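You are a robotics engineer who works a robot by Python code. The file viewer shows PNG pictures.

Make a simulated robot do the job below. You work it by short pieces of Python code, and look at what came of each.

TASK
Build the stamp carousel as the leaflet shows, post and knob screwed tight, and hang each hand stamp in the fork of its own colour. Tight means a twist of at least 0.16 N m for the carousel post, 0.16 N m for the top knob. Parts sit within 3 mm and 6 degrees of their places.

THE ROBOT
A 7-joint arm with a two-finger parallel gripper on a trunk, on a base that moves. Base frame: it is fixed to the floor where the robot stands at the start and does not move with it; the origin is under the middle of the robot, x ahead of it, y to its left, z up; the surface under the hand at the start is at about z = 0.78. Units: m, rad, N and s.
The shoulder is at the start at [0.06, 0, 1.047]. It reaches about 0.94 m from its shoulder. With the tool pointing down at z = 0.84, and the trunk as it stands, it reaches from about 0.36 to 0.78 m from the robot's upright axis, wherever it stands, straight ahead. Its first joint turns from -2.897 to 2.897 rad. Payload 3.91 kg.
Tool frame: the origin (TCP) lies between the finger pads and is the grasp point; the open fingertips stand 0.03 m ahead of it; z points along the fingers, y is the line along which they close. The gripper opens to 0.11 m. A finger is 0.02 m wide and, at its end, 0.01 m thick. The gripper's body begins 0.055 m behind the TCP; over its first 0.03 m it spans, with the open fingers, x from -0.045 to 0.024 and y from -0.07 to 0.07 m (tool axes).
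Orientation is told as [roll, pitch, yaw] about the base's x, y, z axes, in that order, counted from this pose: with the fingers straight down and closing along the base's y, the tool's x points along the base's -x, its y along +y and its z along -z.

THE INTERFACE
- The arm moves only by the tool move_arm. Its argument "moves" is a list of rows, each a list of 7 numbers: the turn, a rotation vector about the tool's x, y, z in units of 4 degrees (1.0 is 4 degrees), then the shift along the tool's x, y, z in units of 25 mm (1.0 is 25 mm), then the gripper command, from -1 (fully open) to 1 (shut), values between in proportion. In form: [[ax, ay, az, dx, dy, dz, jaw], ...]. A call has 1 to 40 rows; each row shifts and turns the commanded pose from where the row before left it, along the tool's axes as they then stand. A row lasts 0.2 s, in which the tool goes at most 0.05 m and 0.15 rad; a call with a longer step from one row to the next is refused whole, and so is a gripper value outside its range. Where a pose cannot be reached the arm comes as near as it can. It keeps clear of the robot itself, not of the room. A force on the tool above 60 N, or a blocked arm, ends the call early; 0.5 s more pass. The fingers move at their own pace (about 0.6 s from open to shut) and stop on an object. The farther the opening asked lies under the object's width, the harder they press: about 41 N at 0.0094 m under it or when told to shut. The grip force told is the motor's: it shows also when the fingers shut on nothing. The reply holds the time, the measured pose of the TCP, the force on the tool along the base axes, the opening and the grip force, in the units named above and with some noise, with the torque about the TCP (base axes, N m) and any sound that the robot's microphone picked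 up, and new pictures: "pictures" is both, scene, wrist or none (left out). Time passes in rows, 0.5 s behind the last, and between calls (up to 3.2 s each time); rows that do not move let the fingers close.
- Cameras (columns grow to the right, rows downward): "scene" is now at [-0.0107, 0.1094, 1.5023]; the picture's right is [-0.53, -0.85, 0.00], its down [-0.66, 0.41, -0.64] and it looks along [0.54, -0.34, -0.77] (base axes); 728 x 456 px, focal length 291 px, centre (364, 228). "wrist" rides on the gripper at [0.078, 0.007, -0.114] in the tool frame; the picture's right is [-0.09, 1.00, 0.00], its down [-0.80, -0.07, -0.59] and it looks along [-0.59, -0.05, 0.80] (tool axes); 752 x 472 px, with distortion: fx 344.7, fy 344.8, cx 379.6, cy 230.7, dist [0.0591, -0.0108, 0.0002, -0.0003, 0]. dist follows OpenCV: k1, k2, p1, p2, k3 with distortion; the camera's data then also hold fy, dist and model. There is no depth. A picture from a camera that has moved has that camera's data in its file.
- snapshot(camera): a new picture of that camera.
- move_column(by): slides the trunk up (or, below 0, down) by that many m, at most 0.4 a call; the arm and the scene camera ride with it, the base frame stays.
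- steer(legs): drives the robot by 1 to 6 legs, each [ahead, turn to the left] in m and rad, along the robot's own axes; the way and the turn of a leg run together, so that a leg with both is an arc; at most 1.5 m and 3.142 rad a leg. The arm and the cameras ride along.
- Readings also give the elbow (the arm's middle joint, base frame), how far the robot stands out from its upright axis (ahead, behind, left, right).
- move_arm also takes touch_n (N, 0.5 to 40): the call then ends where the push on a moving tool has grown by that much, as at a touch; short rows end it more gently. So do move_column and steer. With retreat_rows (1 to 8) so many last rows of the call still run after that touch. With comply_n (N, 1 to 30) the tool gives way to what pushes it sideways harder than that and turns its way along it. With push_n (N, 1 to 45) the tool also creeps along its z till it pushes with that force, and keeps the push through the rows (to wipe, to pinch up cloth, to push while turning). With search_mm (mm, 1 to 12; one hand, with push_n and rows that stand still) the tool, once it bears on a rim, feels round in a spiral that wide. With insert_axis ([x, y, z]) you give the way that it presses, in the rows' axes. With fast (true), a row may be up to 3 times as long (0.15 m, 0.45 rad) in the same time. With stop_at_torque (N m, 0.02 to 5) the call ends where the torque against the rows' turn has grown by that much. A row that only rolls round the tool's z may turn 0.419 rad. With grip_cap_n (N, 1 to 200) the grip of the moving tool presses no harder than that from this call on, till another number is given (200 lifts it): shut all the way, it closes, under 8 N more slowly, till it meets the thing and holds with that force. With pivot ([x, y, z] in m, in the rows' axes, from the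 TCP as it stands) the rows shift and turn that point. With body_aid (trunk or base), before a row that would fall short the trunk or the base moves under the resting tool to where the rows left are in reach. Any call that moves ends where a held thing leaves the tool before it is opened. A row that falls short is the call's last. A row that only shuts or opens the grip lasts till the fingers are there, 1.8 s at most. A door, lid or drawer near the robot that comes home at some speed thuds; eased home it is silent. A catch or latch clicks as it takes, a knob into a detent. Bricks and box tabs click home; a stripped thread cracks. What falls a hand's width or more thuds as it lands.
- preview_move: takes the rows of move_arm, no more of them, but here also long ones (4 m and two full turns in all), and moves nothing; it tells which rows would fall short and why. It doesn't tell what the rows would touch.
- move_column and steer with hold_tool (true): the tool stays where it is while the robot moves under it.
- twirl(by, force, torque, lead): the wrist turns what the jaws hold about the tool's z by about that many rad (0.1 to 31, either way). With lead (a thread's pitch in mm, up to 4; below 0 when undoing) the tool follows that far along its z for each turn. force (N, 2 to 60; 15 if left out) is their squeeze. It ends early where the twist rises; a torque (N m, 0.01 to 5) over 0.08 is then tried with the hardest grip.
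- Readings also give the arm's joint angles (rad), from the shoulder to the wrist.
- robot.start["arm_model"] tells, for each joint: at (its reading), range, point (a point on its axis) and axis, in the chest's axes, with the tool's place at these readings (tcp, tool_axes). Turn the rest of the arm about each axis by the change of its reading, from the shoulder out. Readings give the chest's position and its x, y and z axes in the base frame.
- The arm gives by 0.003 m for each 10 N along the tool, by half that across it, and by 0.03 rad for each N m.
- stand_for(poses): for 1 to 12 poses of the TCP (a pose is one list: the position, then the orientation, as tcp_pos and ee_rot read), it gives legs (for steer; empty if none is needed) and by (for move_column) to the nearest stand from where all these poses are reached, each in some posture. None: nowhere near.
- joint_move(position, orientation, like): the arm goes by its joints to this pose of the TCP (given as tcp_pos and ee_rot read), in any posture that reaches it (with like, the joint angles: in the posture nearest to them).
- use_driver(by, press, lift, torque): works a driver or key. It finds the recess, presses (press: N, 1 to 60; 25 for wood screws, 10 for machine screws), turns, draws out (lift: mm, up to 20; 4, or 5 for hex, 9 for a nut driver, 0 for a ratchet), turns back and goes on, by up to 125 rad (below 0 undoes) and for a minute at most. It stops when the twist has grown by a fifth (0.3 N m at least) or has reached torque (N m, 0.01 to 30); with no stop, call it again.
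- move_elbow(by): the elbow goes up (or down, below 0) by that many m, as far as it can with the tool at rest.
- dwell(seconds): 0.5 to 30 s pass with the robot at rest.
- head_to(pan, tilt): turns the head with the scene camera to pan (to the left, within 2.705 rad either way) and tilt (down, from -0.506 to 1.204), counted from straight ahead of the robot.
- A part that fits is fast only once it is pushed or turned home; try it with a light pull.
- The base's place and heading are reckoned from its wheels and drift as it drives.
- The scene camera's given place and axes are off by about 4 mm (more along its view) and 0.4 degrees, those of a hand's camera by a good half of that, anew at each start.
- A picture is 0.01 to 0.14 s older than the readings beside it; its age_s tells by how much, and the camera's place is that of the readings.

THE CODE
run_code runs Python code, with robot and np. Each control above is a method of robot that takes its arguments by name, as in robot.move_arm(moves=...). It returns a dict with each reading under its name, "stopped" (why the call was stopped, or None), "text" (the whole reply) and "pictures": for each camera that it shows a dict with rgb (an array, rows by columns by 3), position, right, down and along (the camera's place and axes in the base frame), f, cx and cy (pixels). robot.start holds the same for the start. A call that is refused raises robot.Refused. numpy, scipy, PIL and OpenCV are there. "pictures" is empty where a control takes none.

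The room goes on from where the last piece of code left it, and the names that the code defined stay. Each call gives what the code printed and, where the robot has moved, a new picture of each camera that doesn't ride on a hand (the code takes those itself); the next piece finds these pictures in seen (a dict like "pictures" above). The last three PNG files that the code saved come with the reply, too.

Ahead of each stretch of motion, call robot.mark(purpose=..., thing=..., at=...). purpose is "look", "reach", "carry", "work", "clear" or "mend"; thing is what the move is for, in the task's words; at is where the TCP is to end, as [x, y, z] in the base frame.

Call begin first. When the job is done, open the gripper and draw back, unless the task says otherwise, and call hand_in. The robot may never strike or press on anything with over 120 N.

Request:
begin()

```text
The code runs in /workdir/runs/start0.
clock: 0.0
tcp_pos: [0.363, -0.1511, 1.0741]
ee_rot: [0.0, 0.001, 0.0]
wrist_force: [0.0, -1.0, -0.1]
wrist_torque: [0.01, 0.01, -0.01]
width: 0.1098
finger_force: 0.2
joint angles: [0.346, -0.049, -0.113, 2.164, -0.007, 1.026, -0.456]
elbow: [0.0759, -0.011, 1.4292]
trunk travel left (down, up): [-0.492, 0.118]
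robot x, y, heading: [-0.0014, -0.004, 0.0]
stands out: [0.418, 0.25, 0.258, 0.258]
chest position: [-0.0003, -0.0002, 1.0468]
chest axes: [[1.0, 0.0, 0.0], [0.0, 1.0, 0.0], [0.0, 0.0, 1.0]]
head pan, tilt: [-0.553, 0.881]
at 0 s; pictures: scene
```

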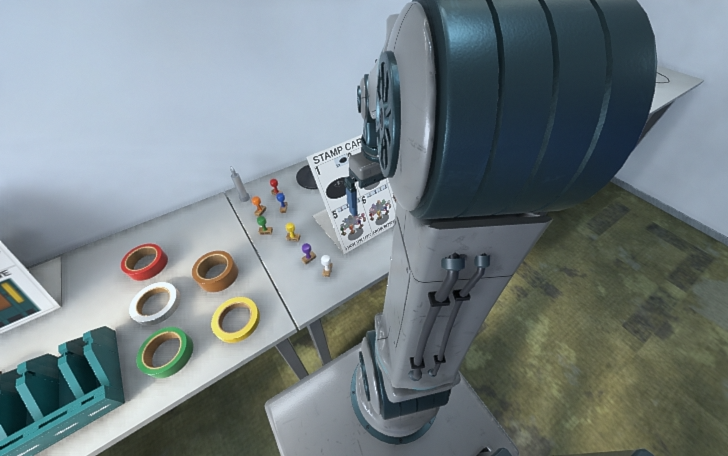

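```python
from PIL import Image
import cv2
def save(p,name,scale=1,crop=None):
    im=Image.fromarray(p['rgb'])
    if crop: im=im.crop(crop)
    if scale!=1: im=im.resize((int(im.width*scale),int(im.height*scale)),Image.LANCZOS)
    im.save(name)
print(robot.start.keys())
print(robot.start['arm_model'])
s=robot.snapshot(camera='scene'); w=robot.snapshot(camera='wrist')
print(s['text'])
ps=s['pictures']['scene']; pw=w['pictures']['wrist']
print({k:v for k,v in ps.items() if k!='rgb'});print({k:v for k,v in pw.items() if k!='rgb'})
save(ps,'s.png',5,(210,120,420,300)); save(pw,'w.png',2)
```

```text
dict_keys(['stopped', 'text', 'clock', 'tcp_pos', 'ee_rot', 'wrist_force', 'wrist_torque', 'width', 'finger_force', 'joint angles', 'elbow', 'trunk travel left (down, up)', 'robot x, y, heading', 'stands out', 'chest position', 'chest axes', 'head pan, tilt', 'pictures', 'arm_model'])
{'at': [0.34558, -0.04957, -0.11362, 2.16473, -0.00663, 1.02608, -0.45571], 'range': [[-2.86234, 2.86234], [-1.46608, 2.05949], [-2.56563, 2.56563], [0.03491, 2.56563], [-2.86234, 2.86234], [-2.00713, 2.00713], [-3.00197, 3.00197]], 'point': [[0.06, 0.0, -0.1599], [0.06, 0.0, 0.0001], [0.0547, 0.0019, 0.1139], [0.0761, -0.0104, 0.3815], [0.1796, -0.0614, 0.3558], [0.3624, -0.151, 0.2324], [0.3624, -0.151, 0.1624]], 'axis': [[0.0, 0.0, -1.0], [0.3387, 0.9409, 0.0], [-0.0466, 0.0167, 0.9988], [0.4431, 0.8964, 0.0057], [0.7681, -0.3764, -0.5181], [0.4401, 0.898, 0.0], [0.0001, 0.0, -1.0]], 'slides': [False, False, False, False, False, False, False], 'tcp': [0.3624, -0.151, 0.0274], 'tool_axes': [[-1.0, 0.0, -0.0001], [0.0, 1.0, 0.0], [0.0001, 0.0, -1.0]]}
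taken
{'position': array([-0.0107,  0.1094,  1.5023]), 'right': array([-0.526 , -0.8505,  0.    ]), 'down': array([-0.6558,  0.4056, -0.6367]), 'along': array([ 0.5415, -0.335 , -0.7711]), 'f': 291.1, 'cx': 364.0, 'cy': 228.0, 'age_s': 0.02}
{'position': array([ 0.2849, -0.1448,  1.1873]), 'right': array([0.0875, 0.9961, 0.001 ]), 'down': array([ 0.8013, -0.071 ,  0.5941]), 'along': array([ 0.5919, -0.0511, -0.8044]), 'f': 344.7, 'cx': 379.6, 'cy': 230.7, 'fy': 344.8, 'dist': array([ 0.0591, -0.0108,  0.0002, -0.0003,  0.    ]), 'model': 'radial', 'age_s': 0.027}
at 0 s; pictures: s.png, w.png
```

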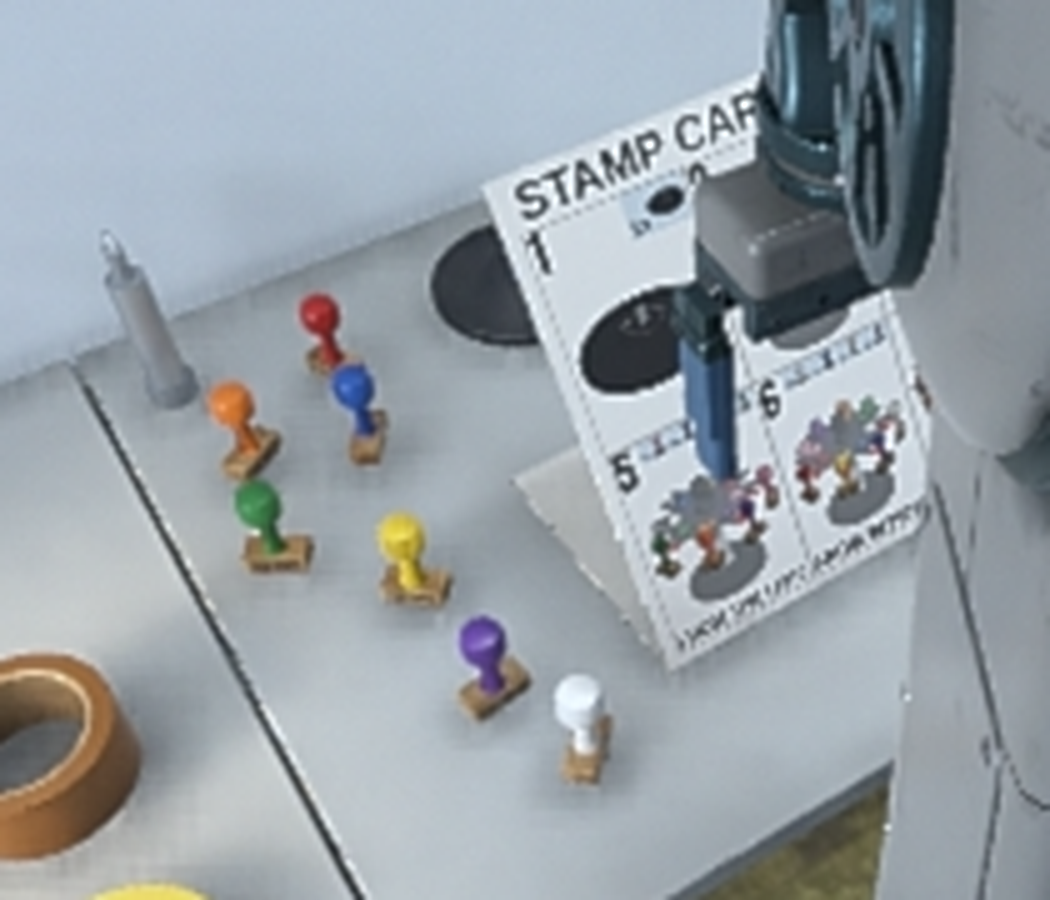

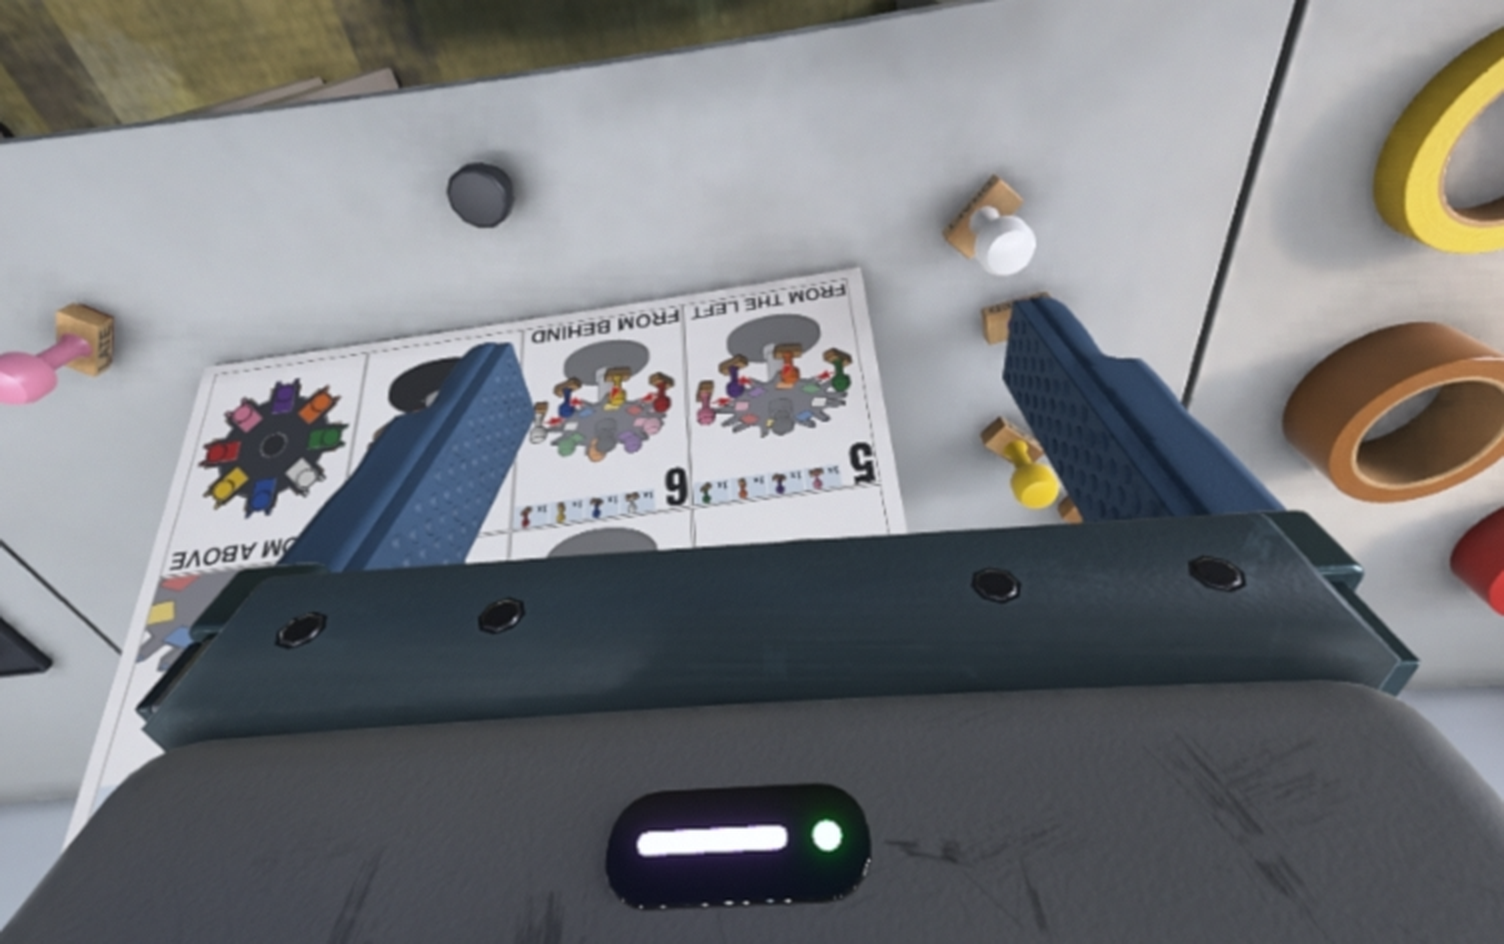

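```python
from scipy.spatial.transform import Rotation as Rot
def ray(p,u,v):
    if 'dist' in p:
        K=np.array([[p['f'],0,p['cx']],[0,p['fy'],p['cy']],[0,0,1.]])
        x,y=cv2.undistortPoints(np.array([[[u,v]]],float),K,np.array(p['dist']))[0,0]
    else:
        x,y=(u-p['cx'])/p['f'],(v-p['cy'])/p['f']
    d=x*p['right']+y*p['down']+p['along']
    return d/np.linalg.norm(d)
def onz(p,u,v,z=0.78):
    d=ray(p,u,v); return p['position']+d*(z-p['position'][2])/d[2]
def proj(p,X):
    X=np.atleast_2d(X)-p['position']
    c=np.stack([X@p['right'],X@p['down'],X@p['along']],1)
    if 'dist' in p:
        K=np.array([[p['f'],0,p['cx']],[0,p['fy'],p['cy']],[0,0,1.]])
        return cv2.projectPoints(c,np.zeros(3),np.zeros(3),K,np.array(p['dist']))[0][:,0]
    return np.stack([p['cx']+p['f']*c[:,0]/c[:,2],p['cy']+p['f']*c[:,1]/c[:,2]],1)
def tri(obs):
    A=np.zeros((3,3));b=np.zeros(3)
    for p,u,v in obs:
        d=ray(p,u,v);M=np.eye(3)-np.outer(d,d);A+=M;b+=M@p['position']
    X=np.linalg.solve(A,b)
    return X,[np.round(proj(p,X)[0]-[u,v],1) for p,u,v in obs]
np.set_printoptions(precision=4,suppress=True)
def S(u,v): return (210+u/5,120+v/5)
for n,uv in dict(post=(172,385),red=(330,358),orange=(250,452),blue=(368,437),green=(278,553),yellow=(416,588),purple=(494,688),white=(586,750),base=(505,285),leafFL=(672,668),leafBL=(515,482),edgeback=(72,365),edgefront=(690,890)).items():
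    print(n,onz(ps,*S(*uv)))
for n,uv in dict(knob=(480,195),white=(983,215),pink=(85,340),leafFL=(860,268),leafFR=(205,366),edge1=(0,143),edge2=(900,12),seam=(1300,0),seam2=(1187,400),seamR=(0,540),seamR2=(120,652)).items():
    print(n,onz(pw,uv[0]/2,uv[1]/2))
print(tri([(ps,*S(580,700)),(pw,1004/2,244/2)]))
print(tri([(ps,*S(402,538)),(pw,1035/2,485/2)]))
print(tri([(ps,*S(672,668)),(pw,860/2,268/2)]))
im=Image.fromarray(pw['rgb']).crop((60,120,470,300)).rotate(180).resize((1640,720),Image.LANCZOS);im.save('w.png')
```

```text
post [0.8391 0.0799 0.78  ]
red [ 0.8067 -0.0249  0.78  ]
orange [0.7476 0.0545 0.78  ]
blue [ 0.7187 -0.0187  0.78  ]
green [0.6527 0.0686 0.78  ]
yellow [0.58   0.0047 0.78  ]
purple [ 0.4858 -0.0051  0.78  ]
white [ 0.419 -0.032  0.78 ]
base [ 0.813  -0.1657  0.78  ]
leafFL [ 0.4428 -0.102   0.78  ]
leafBL [ 0.6284 -0.0864  0.78  ]
edgeback [0.8968 0.1345 0.78  ]
edgefront [ 0.3118 -0.0397  0.78  ]
knob [ 0.3848 -0.3111  0.78  ]
white [ 0.4204 -0.0269  0.78  ]
pink [ 0.4535 -0.5815  0.78  ]
leafFL [ 0.4449 -0.0971  0.78  ]
leafFR [ 0.4766 -0.5207  0.78  ]
edge1 [ 0.3427 -0.5489  0.78  ]
edge2 [ 0.3191 -0.0783  0.78  ]
seam [0.3348 0.1103 0.78  ]
seam2 [0.5587 0.1222 0.78  ]
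seamR [ 0.6074 -0.7494  0.78  ]
seamR2 [ 0.7414 -0.7449  0.78  ]
(array([ 0.4157, -0.032 ,  0.8376]), [array([-0.3, -0.3]), array([-0.4, -1. ])])
(array([0.572 , 0.0058, 0.8404]), [array([-0.2, -0.5]), array([-0.2, -1.3])])
(array([ 0.44  , -0.099 ,  0.7877]), [array([-0.5, -0.4]), array([-0.8, -1.5])])
at 0 s; pictures: w.png
```

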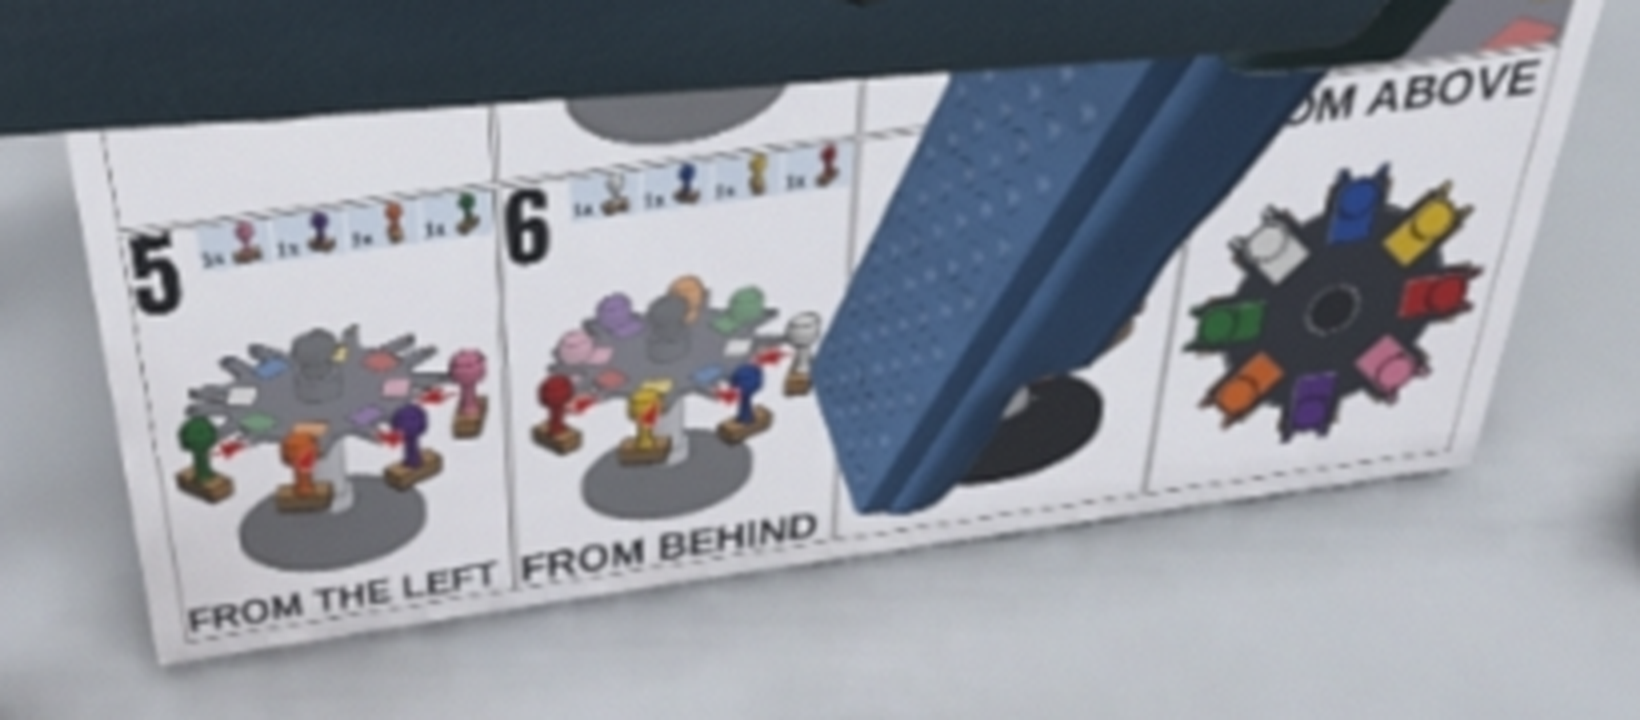

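```python
R0=np.diag([-1.,1,-1])
def Rof(rpy): return Rot.from_euler('xyz',rpy).as_matrix()@R0
def rpyof(R): return Rot.from_matrix(R@R0).as_euler('xyz')
last=robot.start
def pose(r=None):
    r=r or last
    return np.array(r['tcp_pos']),Rof(r['ee_rot'])
p0,Rr=pose()
camT=Rr.T@(pw['position']-p0); camR=Rr.T@np.stack([pw['right'],pw['down'],pw['along']],1)
print(camT,camR)
def wcam(p,R):
    c={k:v for k,v in pw.items() if k!='rgb'};M=R@camR
    c.update(position=p+R@camT,right=M[:,0],down=M[:,1],along=M[:,2]);return c
d=ray(ps,*S(484,187)); 
for y in(-0.08,-0.087,-0.095):
    print(ps['position']+d*(y-ps['position'][1])/d[1])
L=np.array([[0.443,-0.1,0.785],[0.476,-0.52,0.785],[0.62,-0.087,1.0],[0.65,-0.51,1.0]])
for P,pit in [((0.40,-0.29,1.13),-0.6),((0.42,-0.29,1.12),-0.5),((0.45,-0.29,1.12),-0.5),((0.47,-0.29,1.10),-0.5),((0.47,-0.29,1.12),-0.45)]:
    print(P,pit,proj(wcam(np.array(P),Rof([0,pit,0.12])),L).round().tolist())
print(robot.preview_move(moves=[[0,2,0,1,0,0,-1]]))
```

```text
[ 0.0782  0.0063 -0.1131] [[-0.0875 -0.8007 -0.5927]
 [ 0.9961 -0.071  -0.0511]
 [-0.0011 -0.5949  0.8038]]
[ 0.5612 -0.08    1.0636]
[ 0.5823 -0.087   1.0474]
[ 0.6065 -0.095   1.0289]
(0.4, -0.29, 1.13) -0.6 [[585.0, -157.0], [81.0, -124.0], [542.0, 178.0], [172.0, 198.0]]
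(0.42, -0.29, 1.12) -0.5 [[584.0, -123.0], [95.0, -92.0], [553.0, 201.0], [165.0, 221.0]]
(0.45, -0.29, 1.12) -0.5 [[608.0, -177.0], [67.0, -142.0], [568.0, 186.0], [149.0, 207.0]]
(0.47, -0.29, 1.1) -0.5 [[635.0, -208.0], [36.0, -168.0], [586.0, 193.0], [131.0, 216.0]]
(0.47, -0.29, 1.12) -0.45 [[613.0, -184.0], [67.0, -148.0], [580.0, 186.0], [139.0, 207.0]]
{'stopped': None, 'text': 'every row is in reach', 'every row is in reach': '', 'pictures': {}}
at 0 s; pictures: scene
```

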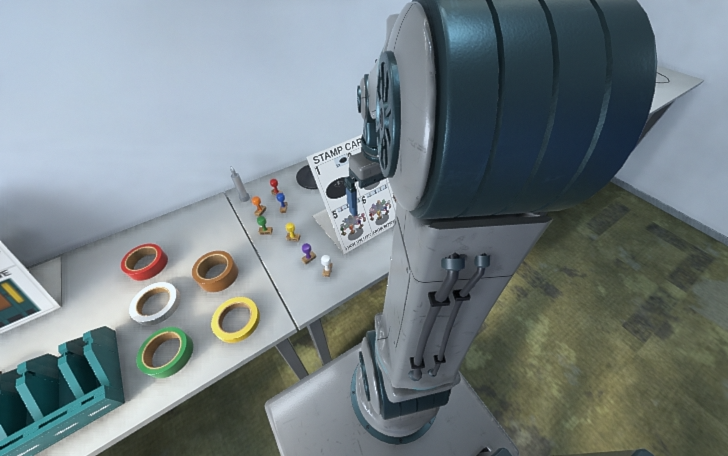

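```python
L=np.array([[0.443,-0.1,0.785],[0.476,-0.52,0.785],[0.513,-0.093,0.91],[0.546,-0.513,0.91],[0.583,-0.087,1.045],[0.616,-0.507,1.045]])
for P,pit in [((0.40,-0.30,1.13),-0.7),((0.42,-0.30,1.12),-0.7),((0.44,-0.30,1.14),-0.65),((0.46,-0.30,1.16),-0.55),((0.48,-0.30,1.16),-0.5),((0.5,-0.30,1.17),-0.45)]:
    print(P,pit,proj(wcam(np.array(P),Rof([0,pit,0.14])),L).round().tolist())
def jaw(w): return float(np.clip(1-2*w/0.11,-1,1))
from scipy.spatial.transform import Slerp
from scipy.interpolate import PchipInterpolator
def rows_from(poses,jaws,start=None):
    p,R=start or pose(); rows=[]
    for (q,Q),j in zip(poses,jaws):
        a=Rot.from_matrix(R.T@Q).as_rotvec()/np.radians(4); d=R.T@(q-p)/0.025
        rows.append([*map(float,a),*map(float,d),float(j)]); p,R=q,Q
    return rows
def plan(wps,j0,j1=None,v=0.04,w=0.12,start=None,blend=0.03,jspan=(0,1)):
    """smooth path through waypoints [(p,R)], corners rounded; returns poses, jaws"""
    st=start or pose(); P=np.array([st[0]]+[np.array(x[0],float) for x in wps]); Rs=Rot.from_matrix([st[1]]+[x[1] for x in wps])
    seg=[max(np.linalg.norm(P[i+1]-P[i])/v,(Rs[i].inv()*Rs[i+1]).magnitude()/w,1e-3) for i in range(len(wps))]
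    T=np.r_[0,np.cumsum(seg)]; sl=Slerp(T,Rs)
    def lin(t): return np.array([np.interp(t,T,P[:,k]) for k in range(3)])
    def pos(t):
        for i in range(1,len(T)-1):
            b=min(blend/v,seg[i-1]/2,seg[i]/2)
            if b>0 and abs(t-T[i])<b:
                s=(t-T[i]+b)/(2*b); return (1-s)**2*lin(T[i]-b)+2*s*(1-s)*P[i]+s*s*lin(T[i]+b)
        return lin(t)
    n=int(np.ceil(T[-1]+1.0)); wt=np.ones(n)
    if n>=3: wt[0]=wt[-1]=0.5
    ts=np.minimum(np.cumsum(wt)/wt.sum()*T[-1],T[-1])
    j1=j0 if j1 is None else j1
    js=[j0+(j1-j0)*np.clip((t/T[-1]-jspan[0])/(jspan[1]-jspan[0]),0,1) for t in ts]
    return [(pos(t),sl(t).as_matrix()) for t in ts],js
J=-1.0
def show(r):
    print({k:r.get(k) for k in ['stopped','clock','tcp_pos','ee_rot','wrist_force','wrist_torque','width','finger_force','joint angles']})
def go(wps,j=None,v=0.04,w=0.12,blend=0.03,jspan=(0,1),pics='wrist',prev=False,extra=[],**kw):
    global last,J
    ps_,js=plan(wps,J,j,v,w,blend=blend,jspan=jspan); rows=rows_from(ps_,js)+extra
    if prev: print(len(rows),robot.preview_move(moves=rows)['text']); return
    if pics: kw['pictures']=pics
    last=robot.move_arm(moves=rows,**kw); J=rows[-1][-1]; show(last); return last
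go([((0.46,-0.30,1.16),Rof([0,-0.6,0.14]))],prev=True)
```

```text
(0.4, -0.3, 1.13) -0.7 [[615.0, -219.0], [48.0, -195.0], [590.0, 5.0], [109.0, 29.0], [573.0, 179.0], [151.0, 203.0]]
(0.42, -0.3, 1.12) -0.7 [[640.0, -252.0], [21.0, -225.0], [609.0, -6.0], [90.0, 19.0], [588.0, 181.0], [137.0, 206.0]]
(0.44, -0.3, 1.14) -0.65 [[640.0, -275.0], [26.0, -250.0], [615.0, -31.0], [86.0, -7.0], [598.0, 163.0], [129.0, 187.0]]
(0.46, -0.3, 1.16) -0.55 [[624.0, -251.0], [60.0, -229.0], [612.0, -36.0], [97.0, -15.0], [606.0, 153.0], [125.0, 176.0]]
(0.48, -0.3, 1.16) -0.5 [[628.0, -254.0], [62.0, -233.0], [623.0, -44.0], [92.0, -23.0], [621.0, 150.0], [113.0, 172.0]]
(0.5, -0.3, 1.17) -0.45 [[628.0, -261.0], [70.0, -240.0], [629.0, -61.0], [91.0, -40.0], [633.0, 134.0], [105.0, 156.0]]
7 every row is in reach
at 0 s; pictures: scene
```

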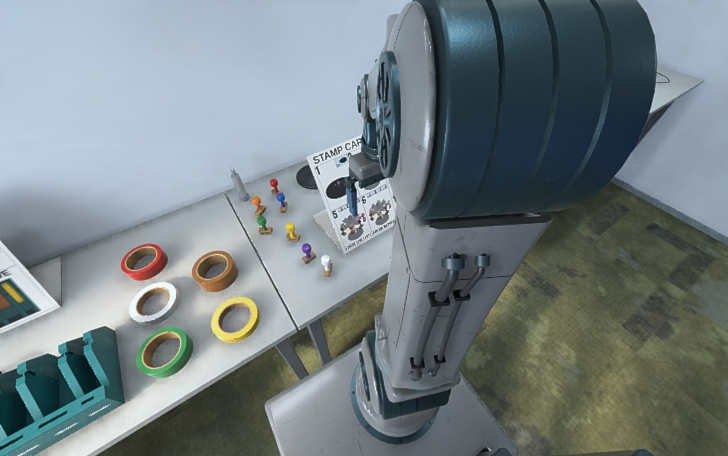

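```python
P=(0.44,-0.30,1.15);Rt=Rof([0,-0.52,0.16])
print(proj(wcam(np.array(P),Rt),L).round().tolist())
robot.mark(purpose='look',thing='leaflet',at=list(P))
r=go([(P,Rt)])
w1=robot.snapshot(camera='wrist')['pictures']['wrist']
def savew(p,name='w.png',scale=2,crop=(0,0,752,300)):
    im=Image.fromarray(p['rgb']).crop(crop).rotate(180); im.resize((int(im.width*scale),int(im.height*scale)),Image.LANCZOS).save(name)
savew(w1,'w.png',2.2)
```

```text
[[599.0, -174.0], [83.0, -170.0], [591.0, 13.0], [112.0, 23.0], [588.0, 184.0], [131.0, 200.0]]
{'stopped': None, 'clock': 1.7, 'tcp_pos': [0.439, -0.2986, 1.1493], 'ee_rot': [0.002, -0.52, 0.157], 'wrist_force': [0.2, 0.2, 0.8], 'wrist_torque': [0.0, 0.03, -0.01], 'width': 0.1098, 'finger_force': 0.1, 'joint angles': [0.559, 0.122, -0.318, 1.827, 0.583, 0.993, -1.3]}
at 2 s; pictures: scene, w.png
```

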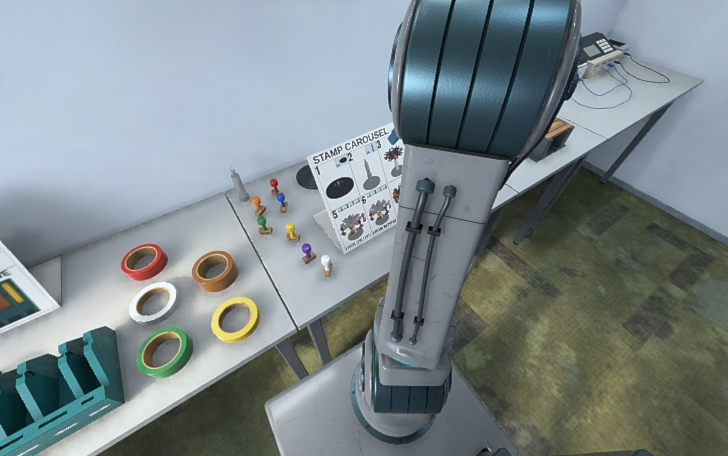

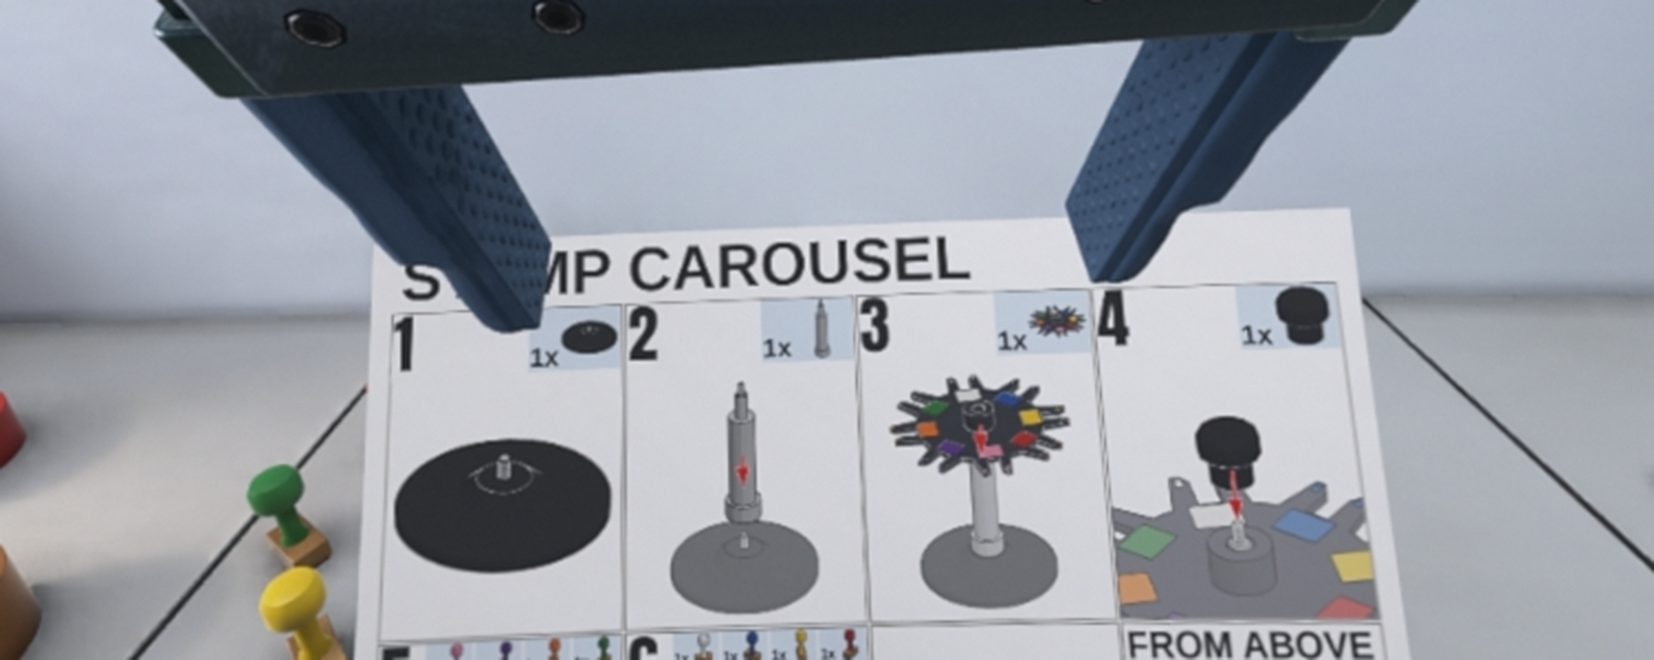

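```python
def avg(cam,n=6):
    ims=[robot.snapshot(camera=cam)['pictures'][cam] for _ in range(n)]
    p=dict(ims[-1]); p['rgb']=np.mean([i['rgb'].astype(float) for i in ims],0).round().astype(np.uint8)
    for k in ['position','right','down','along']: p[k]=np.mean([i[k] for i in ims],0)
    return p
w1=avg('wrist'); s1=avg('scene')
savew(w1,'w.png',6,(350,0,590,170)); savew(w1,'w2.png',6,(110,0,370,175))
def W(u,v,sc=2.2,crop=(0,0,752,300)): return (crop[2]-u/sc-0.5,crop[3]-v/sc-0.5)
print(tri([(ps,*S(484,187)),(w1,*W(373,238))]))
print(onz(w1,*W(1350,208),1.04))
print(onz(w1,*W(1365,297)),onz(w1,*W(1654,570)),onz(w1,*W(0,322)))
save(s1,'s.png',6,(215,115,410,290))
```

```text
(array([ 0.5893, -0.0891,  1.0459]), [array([-0.3, -1.2]), array([ 0.9, -3.3])])
[ 0.6346 -0.5136  1.04  ]
[ 0.9502 -0.7428  0.78  ] [ 0.6808 -0.7497  0.78  ] [0.8902 0.5541 0.78  ]
at 2 s; pictures: w.png, w2.png, s.png
```

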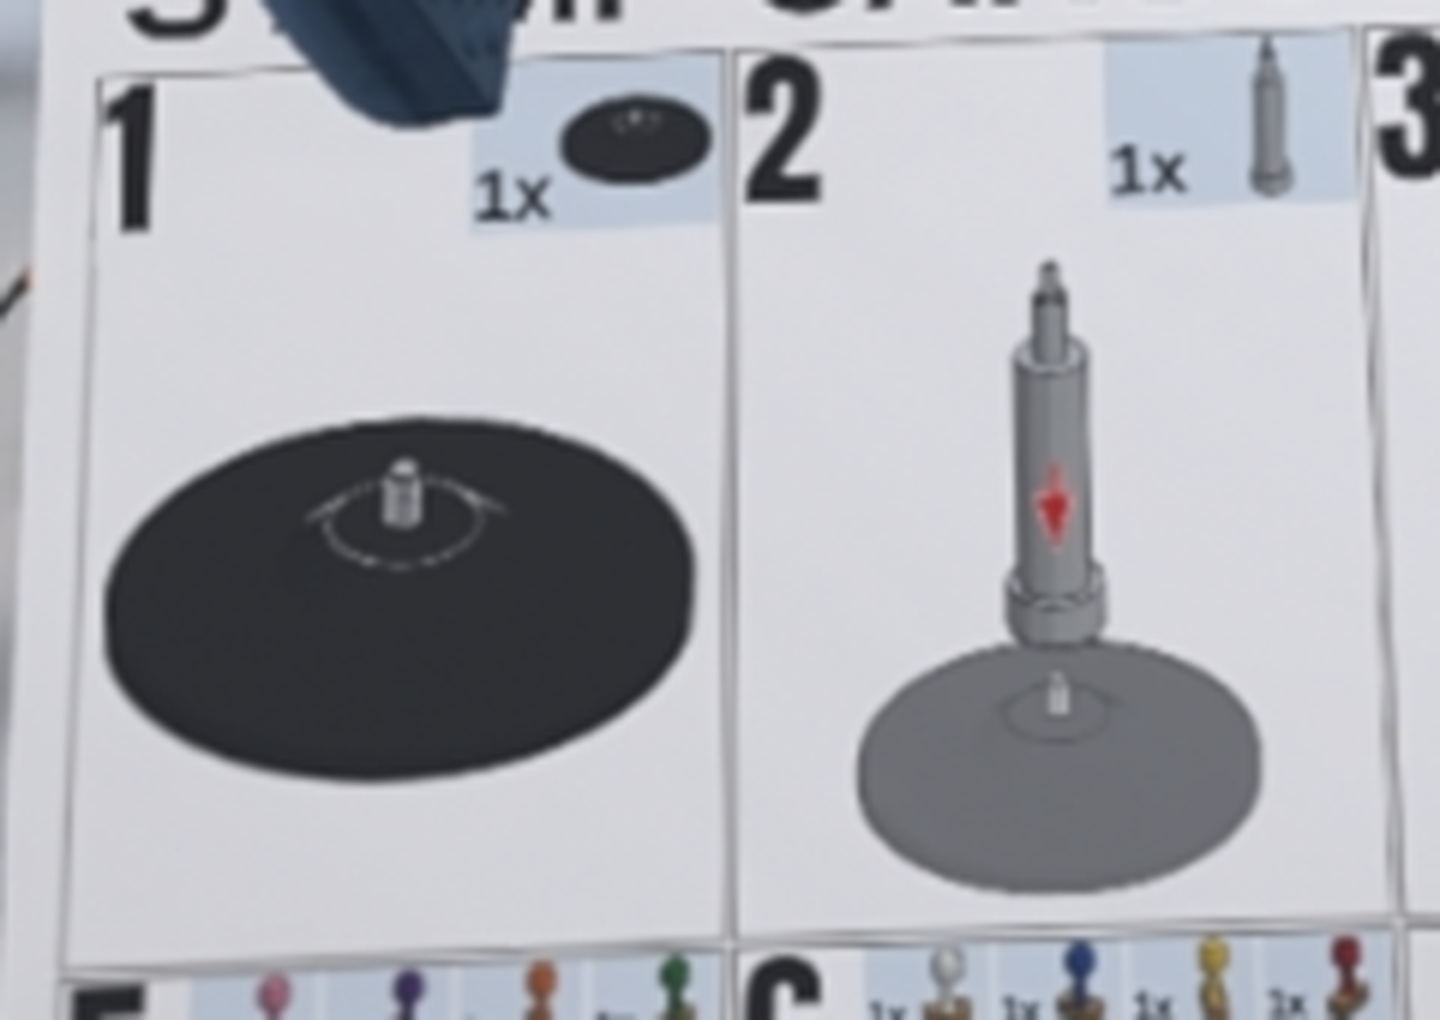

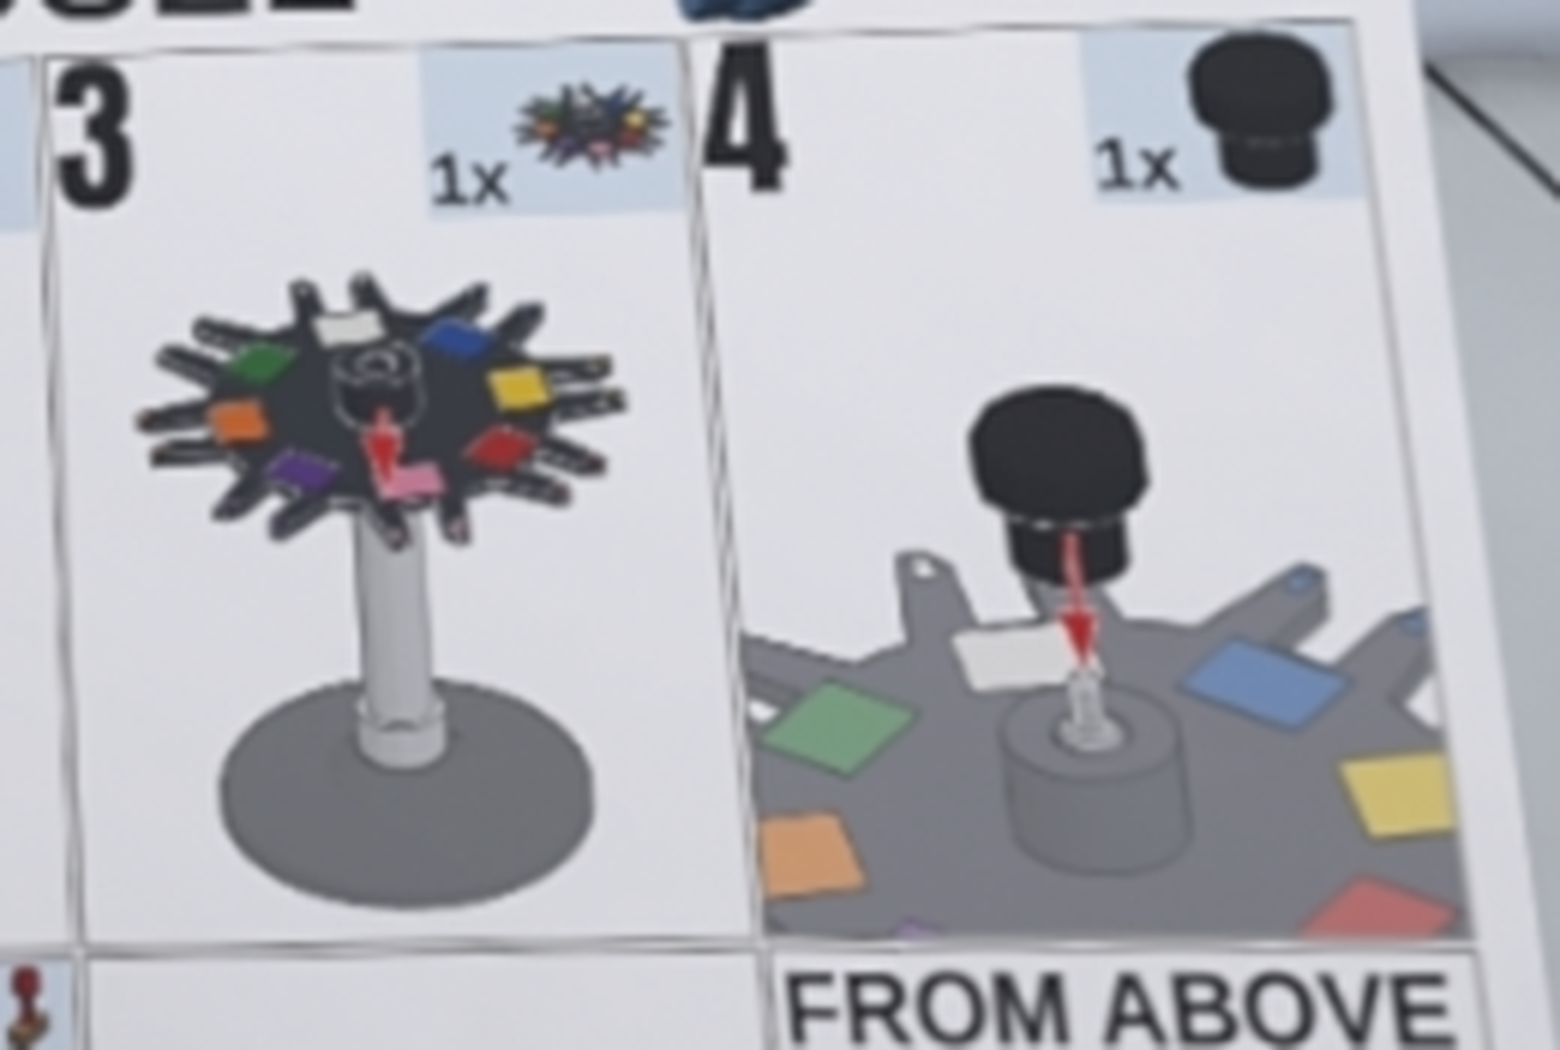

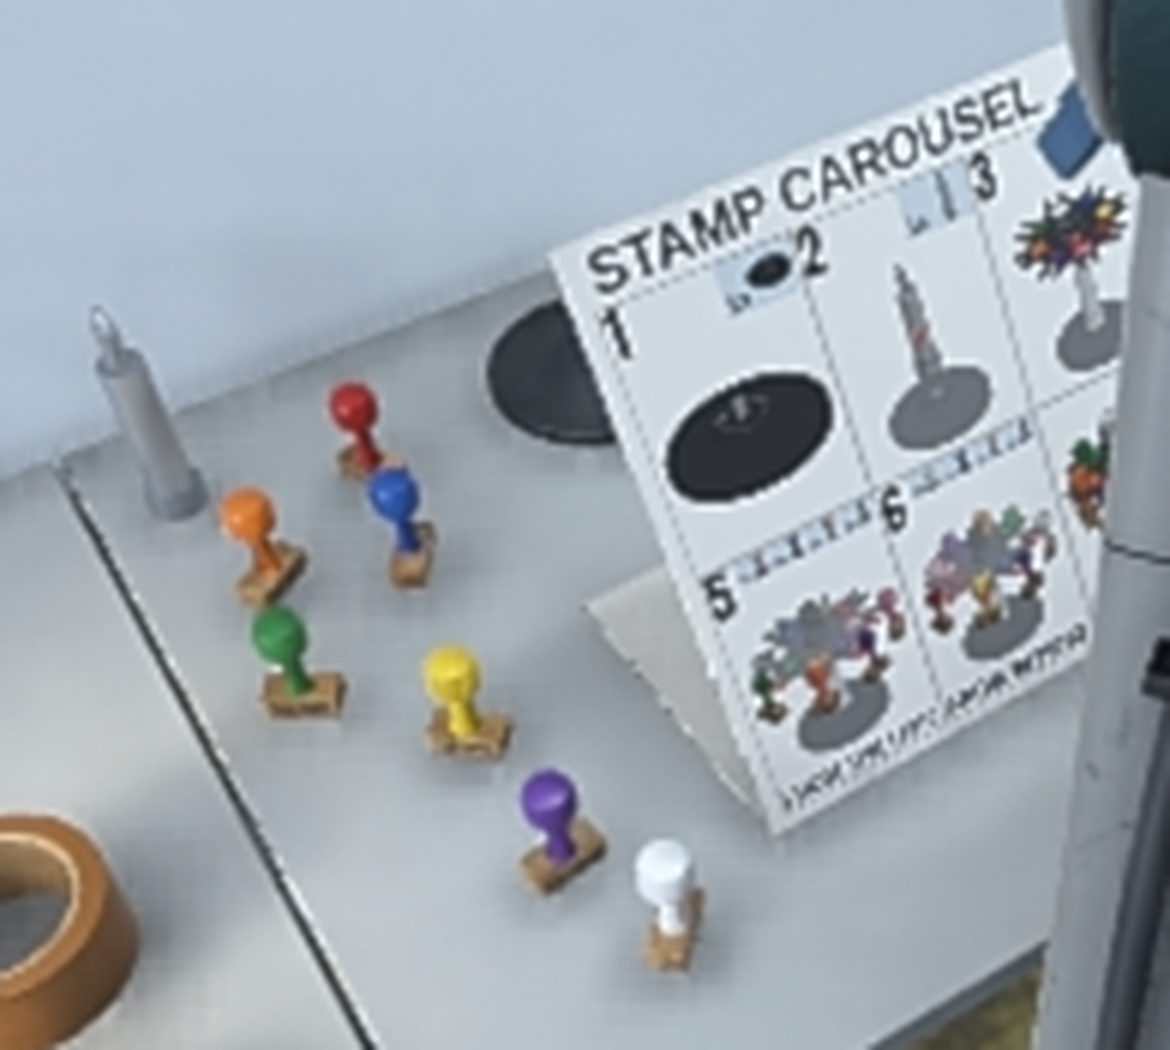

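```python
for z in (0.7,0.75,0.8,0.85):
    print(z,[onz(ps,u,v,z).round(3).tolist() for u,v in [(265,403),(358,345),(460,378),(520,455),(278,455),(397,400)]])
print('edge',[onz(ps,u,v).round(3).tolist() for u,v in [(298,329),(385,274),(100,455),(520,193),(607,140)]])
print(robot.stand_for(poses=[[0.84,0.08,0.88,0,0,0],[0.81,-0.17,0.95,0,0,0],[0.88,-0.17,0.95,0,0,0],[0.385,-0.31,0.81,0,0,0],[0.42,-0.03,0.83,0,0,0],[0.45,-0.58,0.83,0,0,0]]))
print(robot.stand_for(poses=[[0.84,0.08,0.88,0,0,0],[0.81,-0.17,0.95,0,0,0]]))
print(last['text'])
save(s1,'s.png',4,(230,240,580,456))
```

```text
0.7 [[0.216, 0.247, 0.7], [0.215, -0.011, 0.7], [0.011, -0.187, 0.7], [-0.17, -0.191, 0.7], [0.107, 0.257, 0.7], [0.055, -0.025, 0.7]]
0.75 [[0.202, 0.239, 0.75], [0.201, -0.004, 0.75], [0.01, -0.169, 0.75], [-0.16, -0.172, 0.75], [0.099, 0.247, 0.75], [0.051, -0.016, 0.75]]
0.8 [[0.188, 0.23, 0.8], [0.187, 0.004, 0.8], [0.009, -0.15, 0.8], [-0.15, -0.153, 0.8], [0.092, 0.238, 0.8], [0.047, -0.008, 0.8]]
0.85 [[0.174, 0.221, 0.85], [0.173, 0.011, 0.85], [0.007, -0.132, 0.85], [-0.14, -0.135, 0.85], [0.085, 0.229, 0.85], [0.043, 0.0, 0.85]]
edge [[0.305, 0.108, 0.78], [0.321, -0.166, 0.78], [0.278, 0.538, 0.78], [0.341, -0.764, 0.78], [0.365, -1.348, 0.78]]
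{'stopped': None, 'text': 'legs: None\nby: None', 'legs': None, 'by': None, 'pictures': {}}
{'stopped': None, 'text': 'legs: [[0.0, -0.644], [0.375, 0.0], [0.0, 0.644]]\nby: 0.1', 'legs': [[0.0, -0.644], [0.375, 0.0], [0.0, 0.644]], 'by': 0.1, 'pictures': {}}
clock: 1.7
tcp_pos: [0.439, -0.2986, 1.1493]
ee_rot: [0.002, -0.52, 0.157]
wrist_force: [0.2, 0.2, 0.8]
wrist_torque: [0.0, 0.03, -0.01]
width: 0.1098
finger_force: 0.1
joint angles: [0.559, 0.122, -0.318, 1.827, 0.583, 0.993, -1.3]
elbow: [0.1231, -0.0528, 1.4226]
joints allow a turn about the tool's z of: [4.363, -1.745]
trunk travel left (down, up): [-0.492, 0.118]
robot x, y, heading: [-0.0014, -0.004, 0.0]
stands out: [0.472, 0.25, 0.258, 0.376]
chest position: [-0.0003, -0.0001, 1.0468]
chest axes: [[1.0, 0.0, 0.0], [0.0, 1.0, -0.0001], [0.0, 0.0001, 1.0]]
head pan, tilt: [-0.553, 0.881]
at 2 s; pictures: scene, s.png
```

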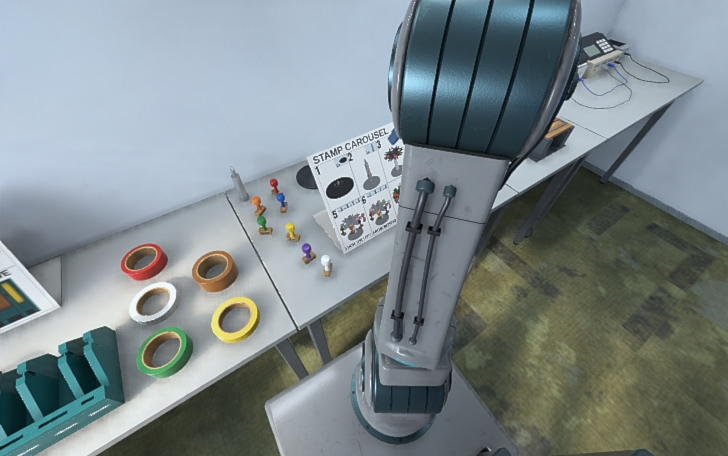

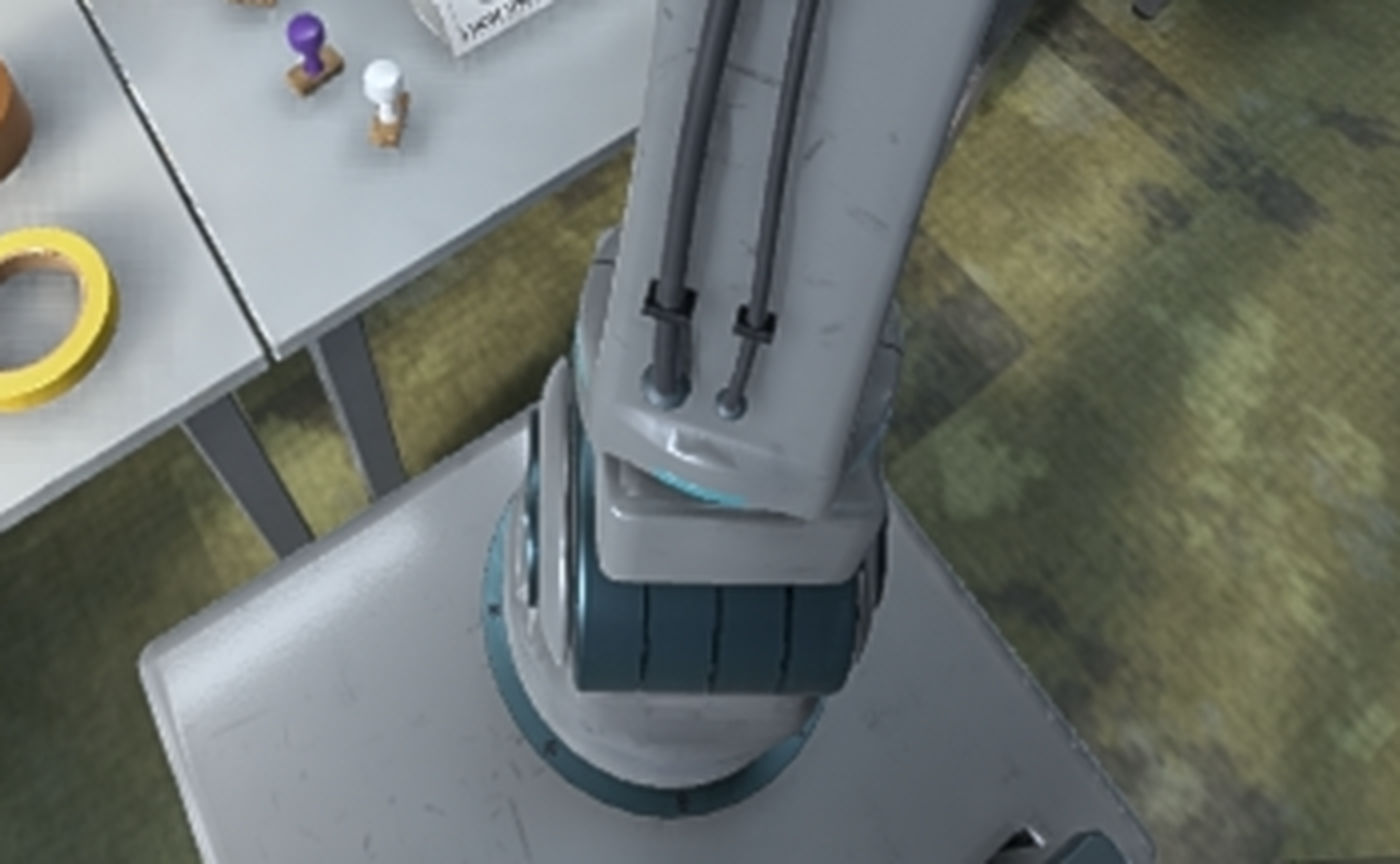

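```python
for q in [[0.84,0.08,0.88,0,0,0],[0.81,-0.17,0.95,0,0,0],[0.81,-0.17,0.88,0,0,0],[0.78,0,0.84,0,0,0],[0.8,0,0.84,0,0,0],[0.76,0,0.95,0,0,0],[0.74,0,0.95,0,0,0],[0.70,0,1.0,0,0,0],[0.385,-0.31,0.81,0,0,0],[0.3,0,0.83,0,0,0],[0.33,0,0.83,0,0,0],[0.84,0.08,0.88,0,-0.4,0],[1.2,0,0.85,0,0,0]]:
    print(q,robot.stand_for(poses=[q])['text'].replace('\n',' '))
def pv(wps,start=None):
    rows=rows_from([(np.array(p,float),R) for p,R in wps],[J]*len(wps),start); return robot.preview_move(moves=rows)['text']
for P in [(0.78,0,0.84),(0.78,0,0.95),(0.75,0,1.0),(0.7,0,1.1),(0.81,-0.17,0.95),(0.3,0,0.83)]:
    print(P,pv([(P,Rof([0,0,0]))]))
```

```text
[0.84, 0.08, 0.88, 0, 0, 0] legs: [[0.0, -0.644], [0.375, 0.0], [0.0, 0.644]] by: 0.1
[0.81, -0.17, 0.95, 0, 0, 0] legs: [[0.0, -0.785], [0.3182, 0.0], [0.0, 0.785]] by: 0.1
[0.81, -0.17, 0.88, 0, 0, 0] legs: [[0.0, -0.785], [0.3182, 0.0], [0.0, 0.785]] by: 0.1
[0.78, 0, 0.84, 0, 0, 0] legs: [[0.0, -0.785], [0.3182, 0.0], [0.0, 0.785]] by: 0.1
[0.8, 0, 0.84, 0, 0, 0] legs: [[0.0, -0.785], [0.3182, 0.0], [0.0, 0.785]] by: 0.1
[0.76, 0, 0.95, 0, 0, 0] legs: [[0.0, -0.785], [0.3182, 0.0], [0.0, 0.785]] by: 0.1
[0.74, 0, 0.95, 0, 0, 0] legs: [[0.075, 0.0]] by: 0.1
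[0.7, 0, 1.0, 0, 0, 0] legs: [[0.075, 0.0]] by: 0.0
[0.385, -0.31, 0.81, 0, 0, 0] legs: [] by: 0.0
[0.3, 0, 0.83, 0, 0, 0] legs: [[-0.075, 0.0]] by: 0.0
[0.33, 0, 0.83, 0, 0, 0] legs: [] by: 0.1
[0.84, 0.08, 0.88, 0, -0.4, 0] legs: [[0.0, -0.785], [0.3182, 0.0], [0.0, 0.785]] by: 0.1
[1.2, 0, 0.85, 0, 0, 0] legs: None by: None
(0.78, 0, 0.84) every row is in reach
(0.78, 0, 0.95) every row is in reach
(0.75, 0, 1.0) every row is in reach
(0.7, 0, 1.1) every row is in reach
(0.81, -0.17, 0.95) would fall short: row 1 (row 1: the arm is stretched; short by 0.048 m and 0.052 rad; no clear posture reaches the last pose from here; it does with the base 0.1 m ahead and 0.0 to the left; it does with the tool turned by [0.0, -0.524, 0.0] rad about the base axes; with body_aid the robot looks for a place from which the rows are in reach)
(0.3, 0, 0.83) would fall short: row 1 (row 1: joint 4 at its end (1 is at the shoulder); short by 0.143 m and 0.157 rad; the last pose is in reach with the trunk moved by -0.2 m; with body_aid the robot looks for a place from which the rows are in reach)
at 2 s; pictures: scene
```

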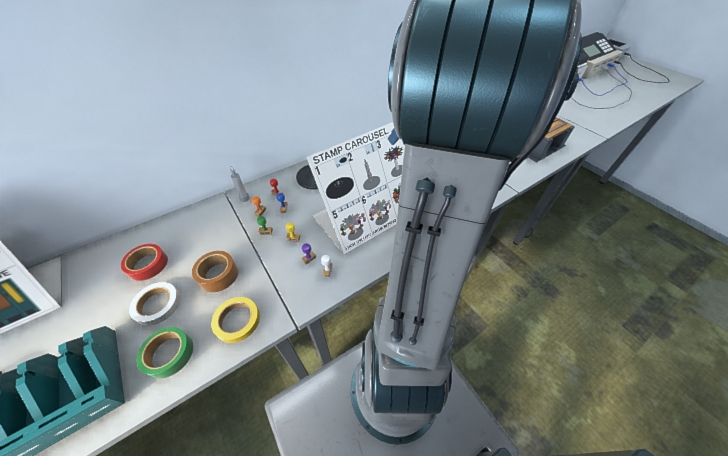

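```python
from scipy.optimize import least_squares
ring=[(230+u/4,240+v/4) for u,v in [(483,590),(492,680),(540,760),(600,803),(680,820),(760,795),(810,740),(500,510)]]
def f(x): return [np.linalg.norm(onz(s1,u,v,x[0])[:2]-[0.06,0])-x[1] for u,v in ring]
o=least_squares(f,[0.7,0.1]);print(o.x,o.fun)
robot.mark(purpose='look',thing='table edge and legs',at=last['tcp_pos'])
last=robot.head_to(pan=1.3,tilt=1.2); s2=last['pictures']['scene']; save(s2,'s.png',2)
print({k:v for k,v in s2.items() if k!='rgb'})
```

```text
[0.8716 0.0853] [-0.0037 -0.0016 -0.0008 -0.0002  0.0014  0.0032  0.0034 -0.0017]
{'position': array([-0.0613,  0.2043,  1.4807]), 'right': array([ 0.9632, -0.2689,  0.    ]), 'down': array([-0.2507, -0.8978, -0.3622]), 'along': array([ 0.0974,  0.3488, -0.9321]), 'f': 291.1, 'cx': 364.0, 'cy': 228.0, 'age_s': 0.05}
at 4 s; pictures: scene, s.png
```

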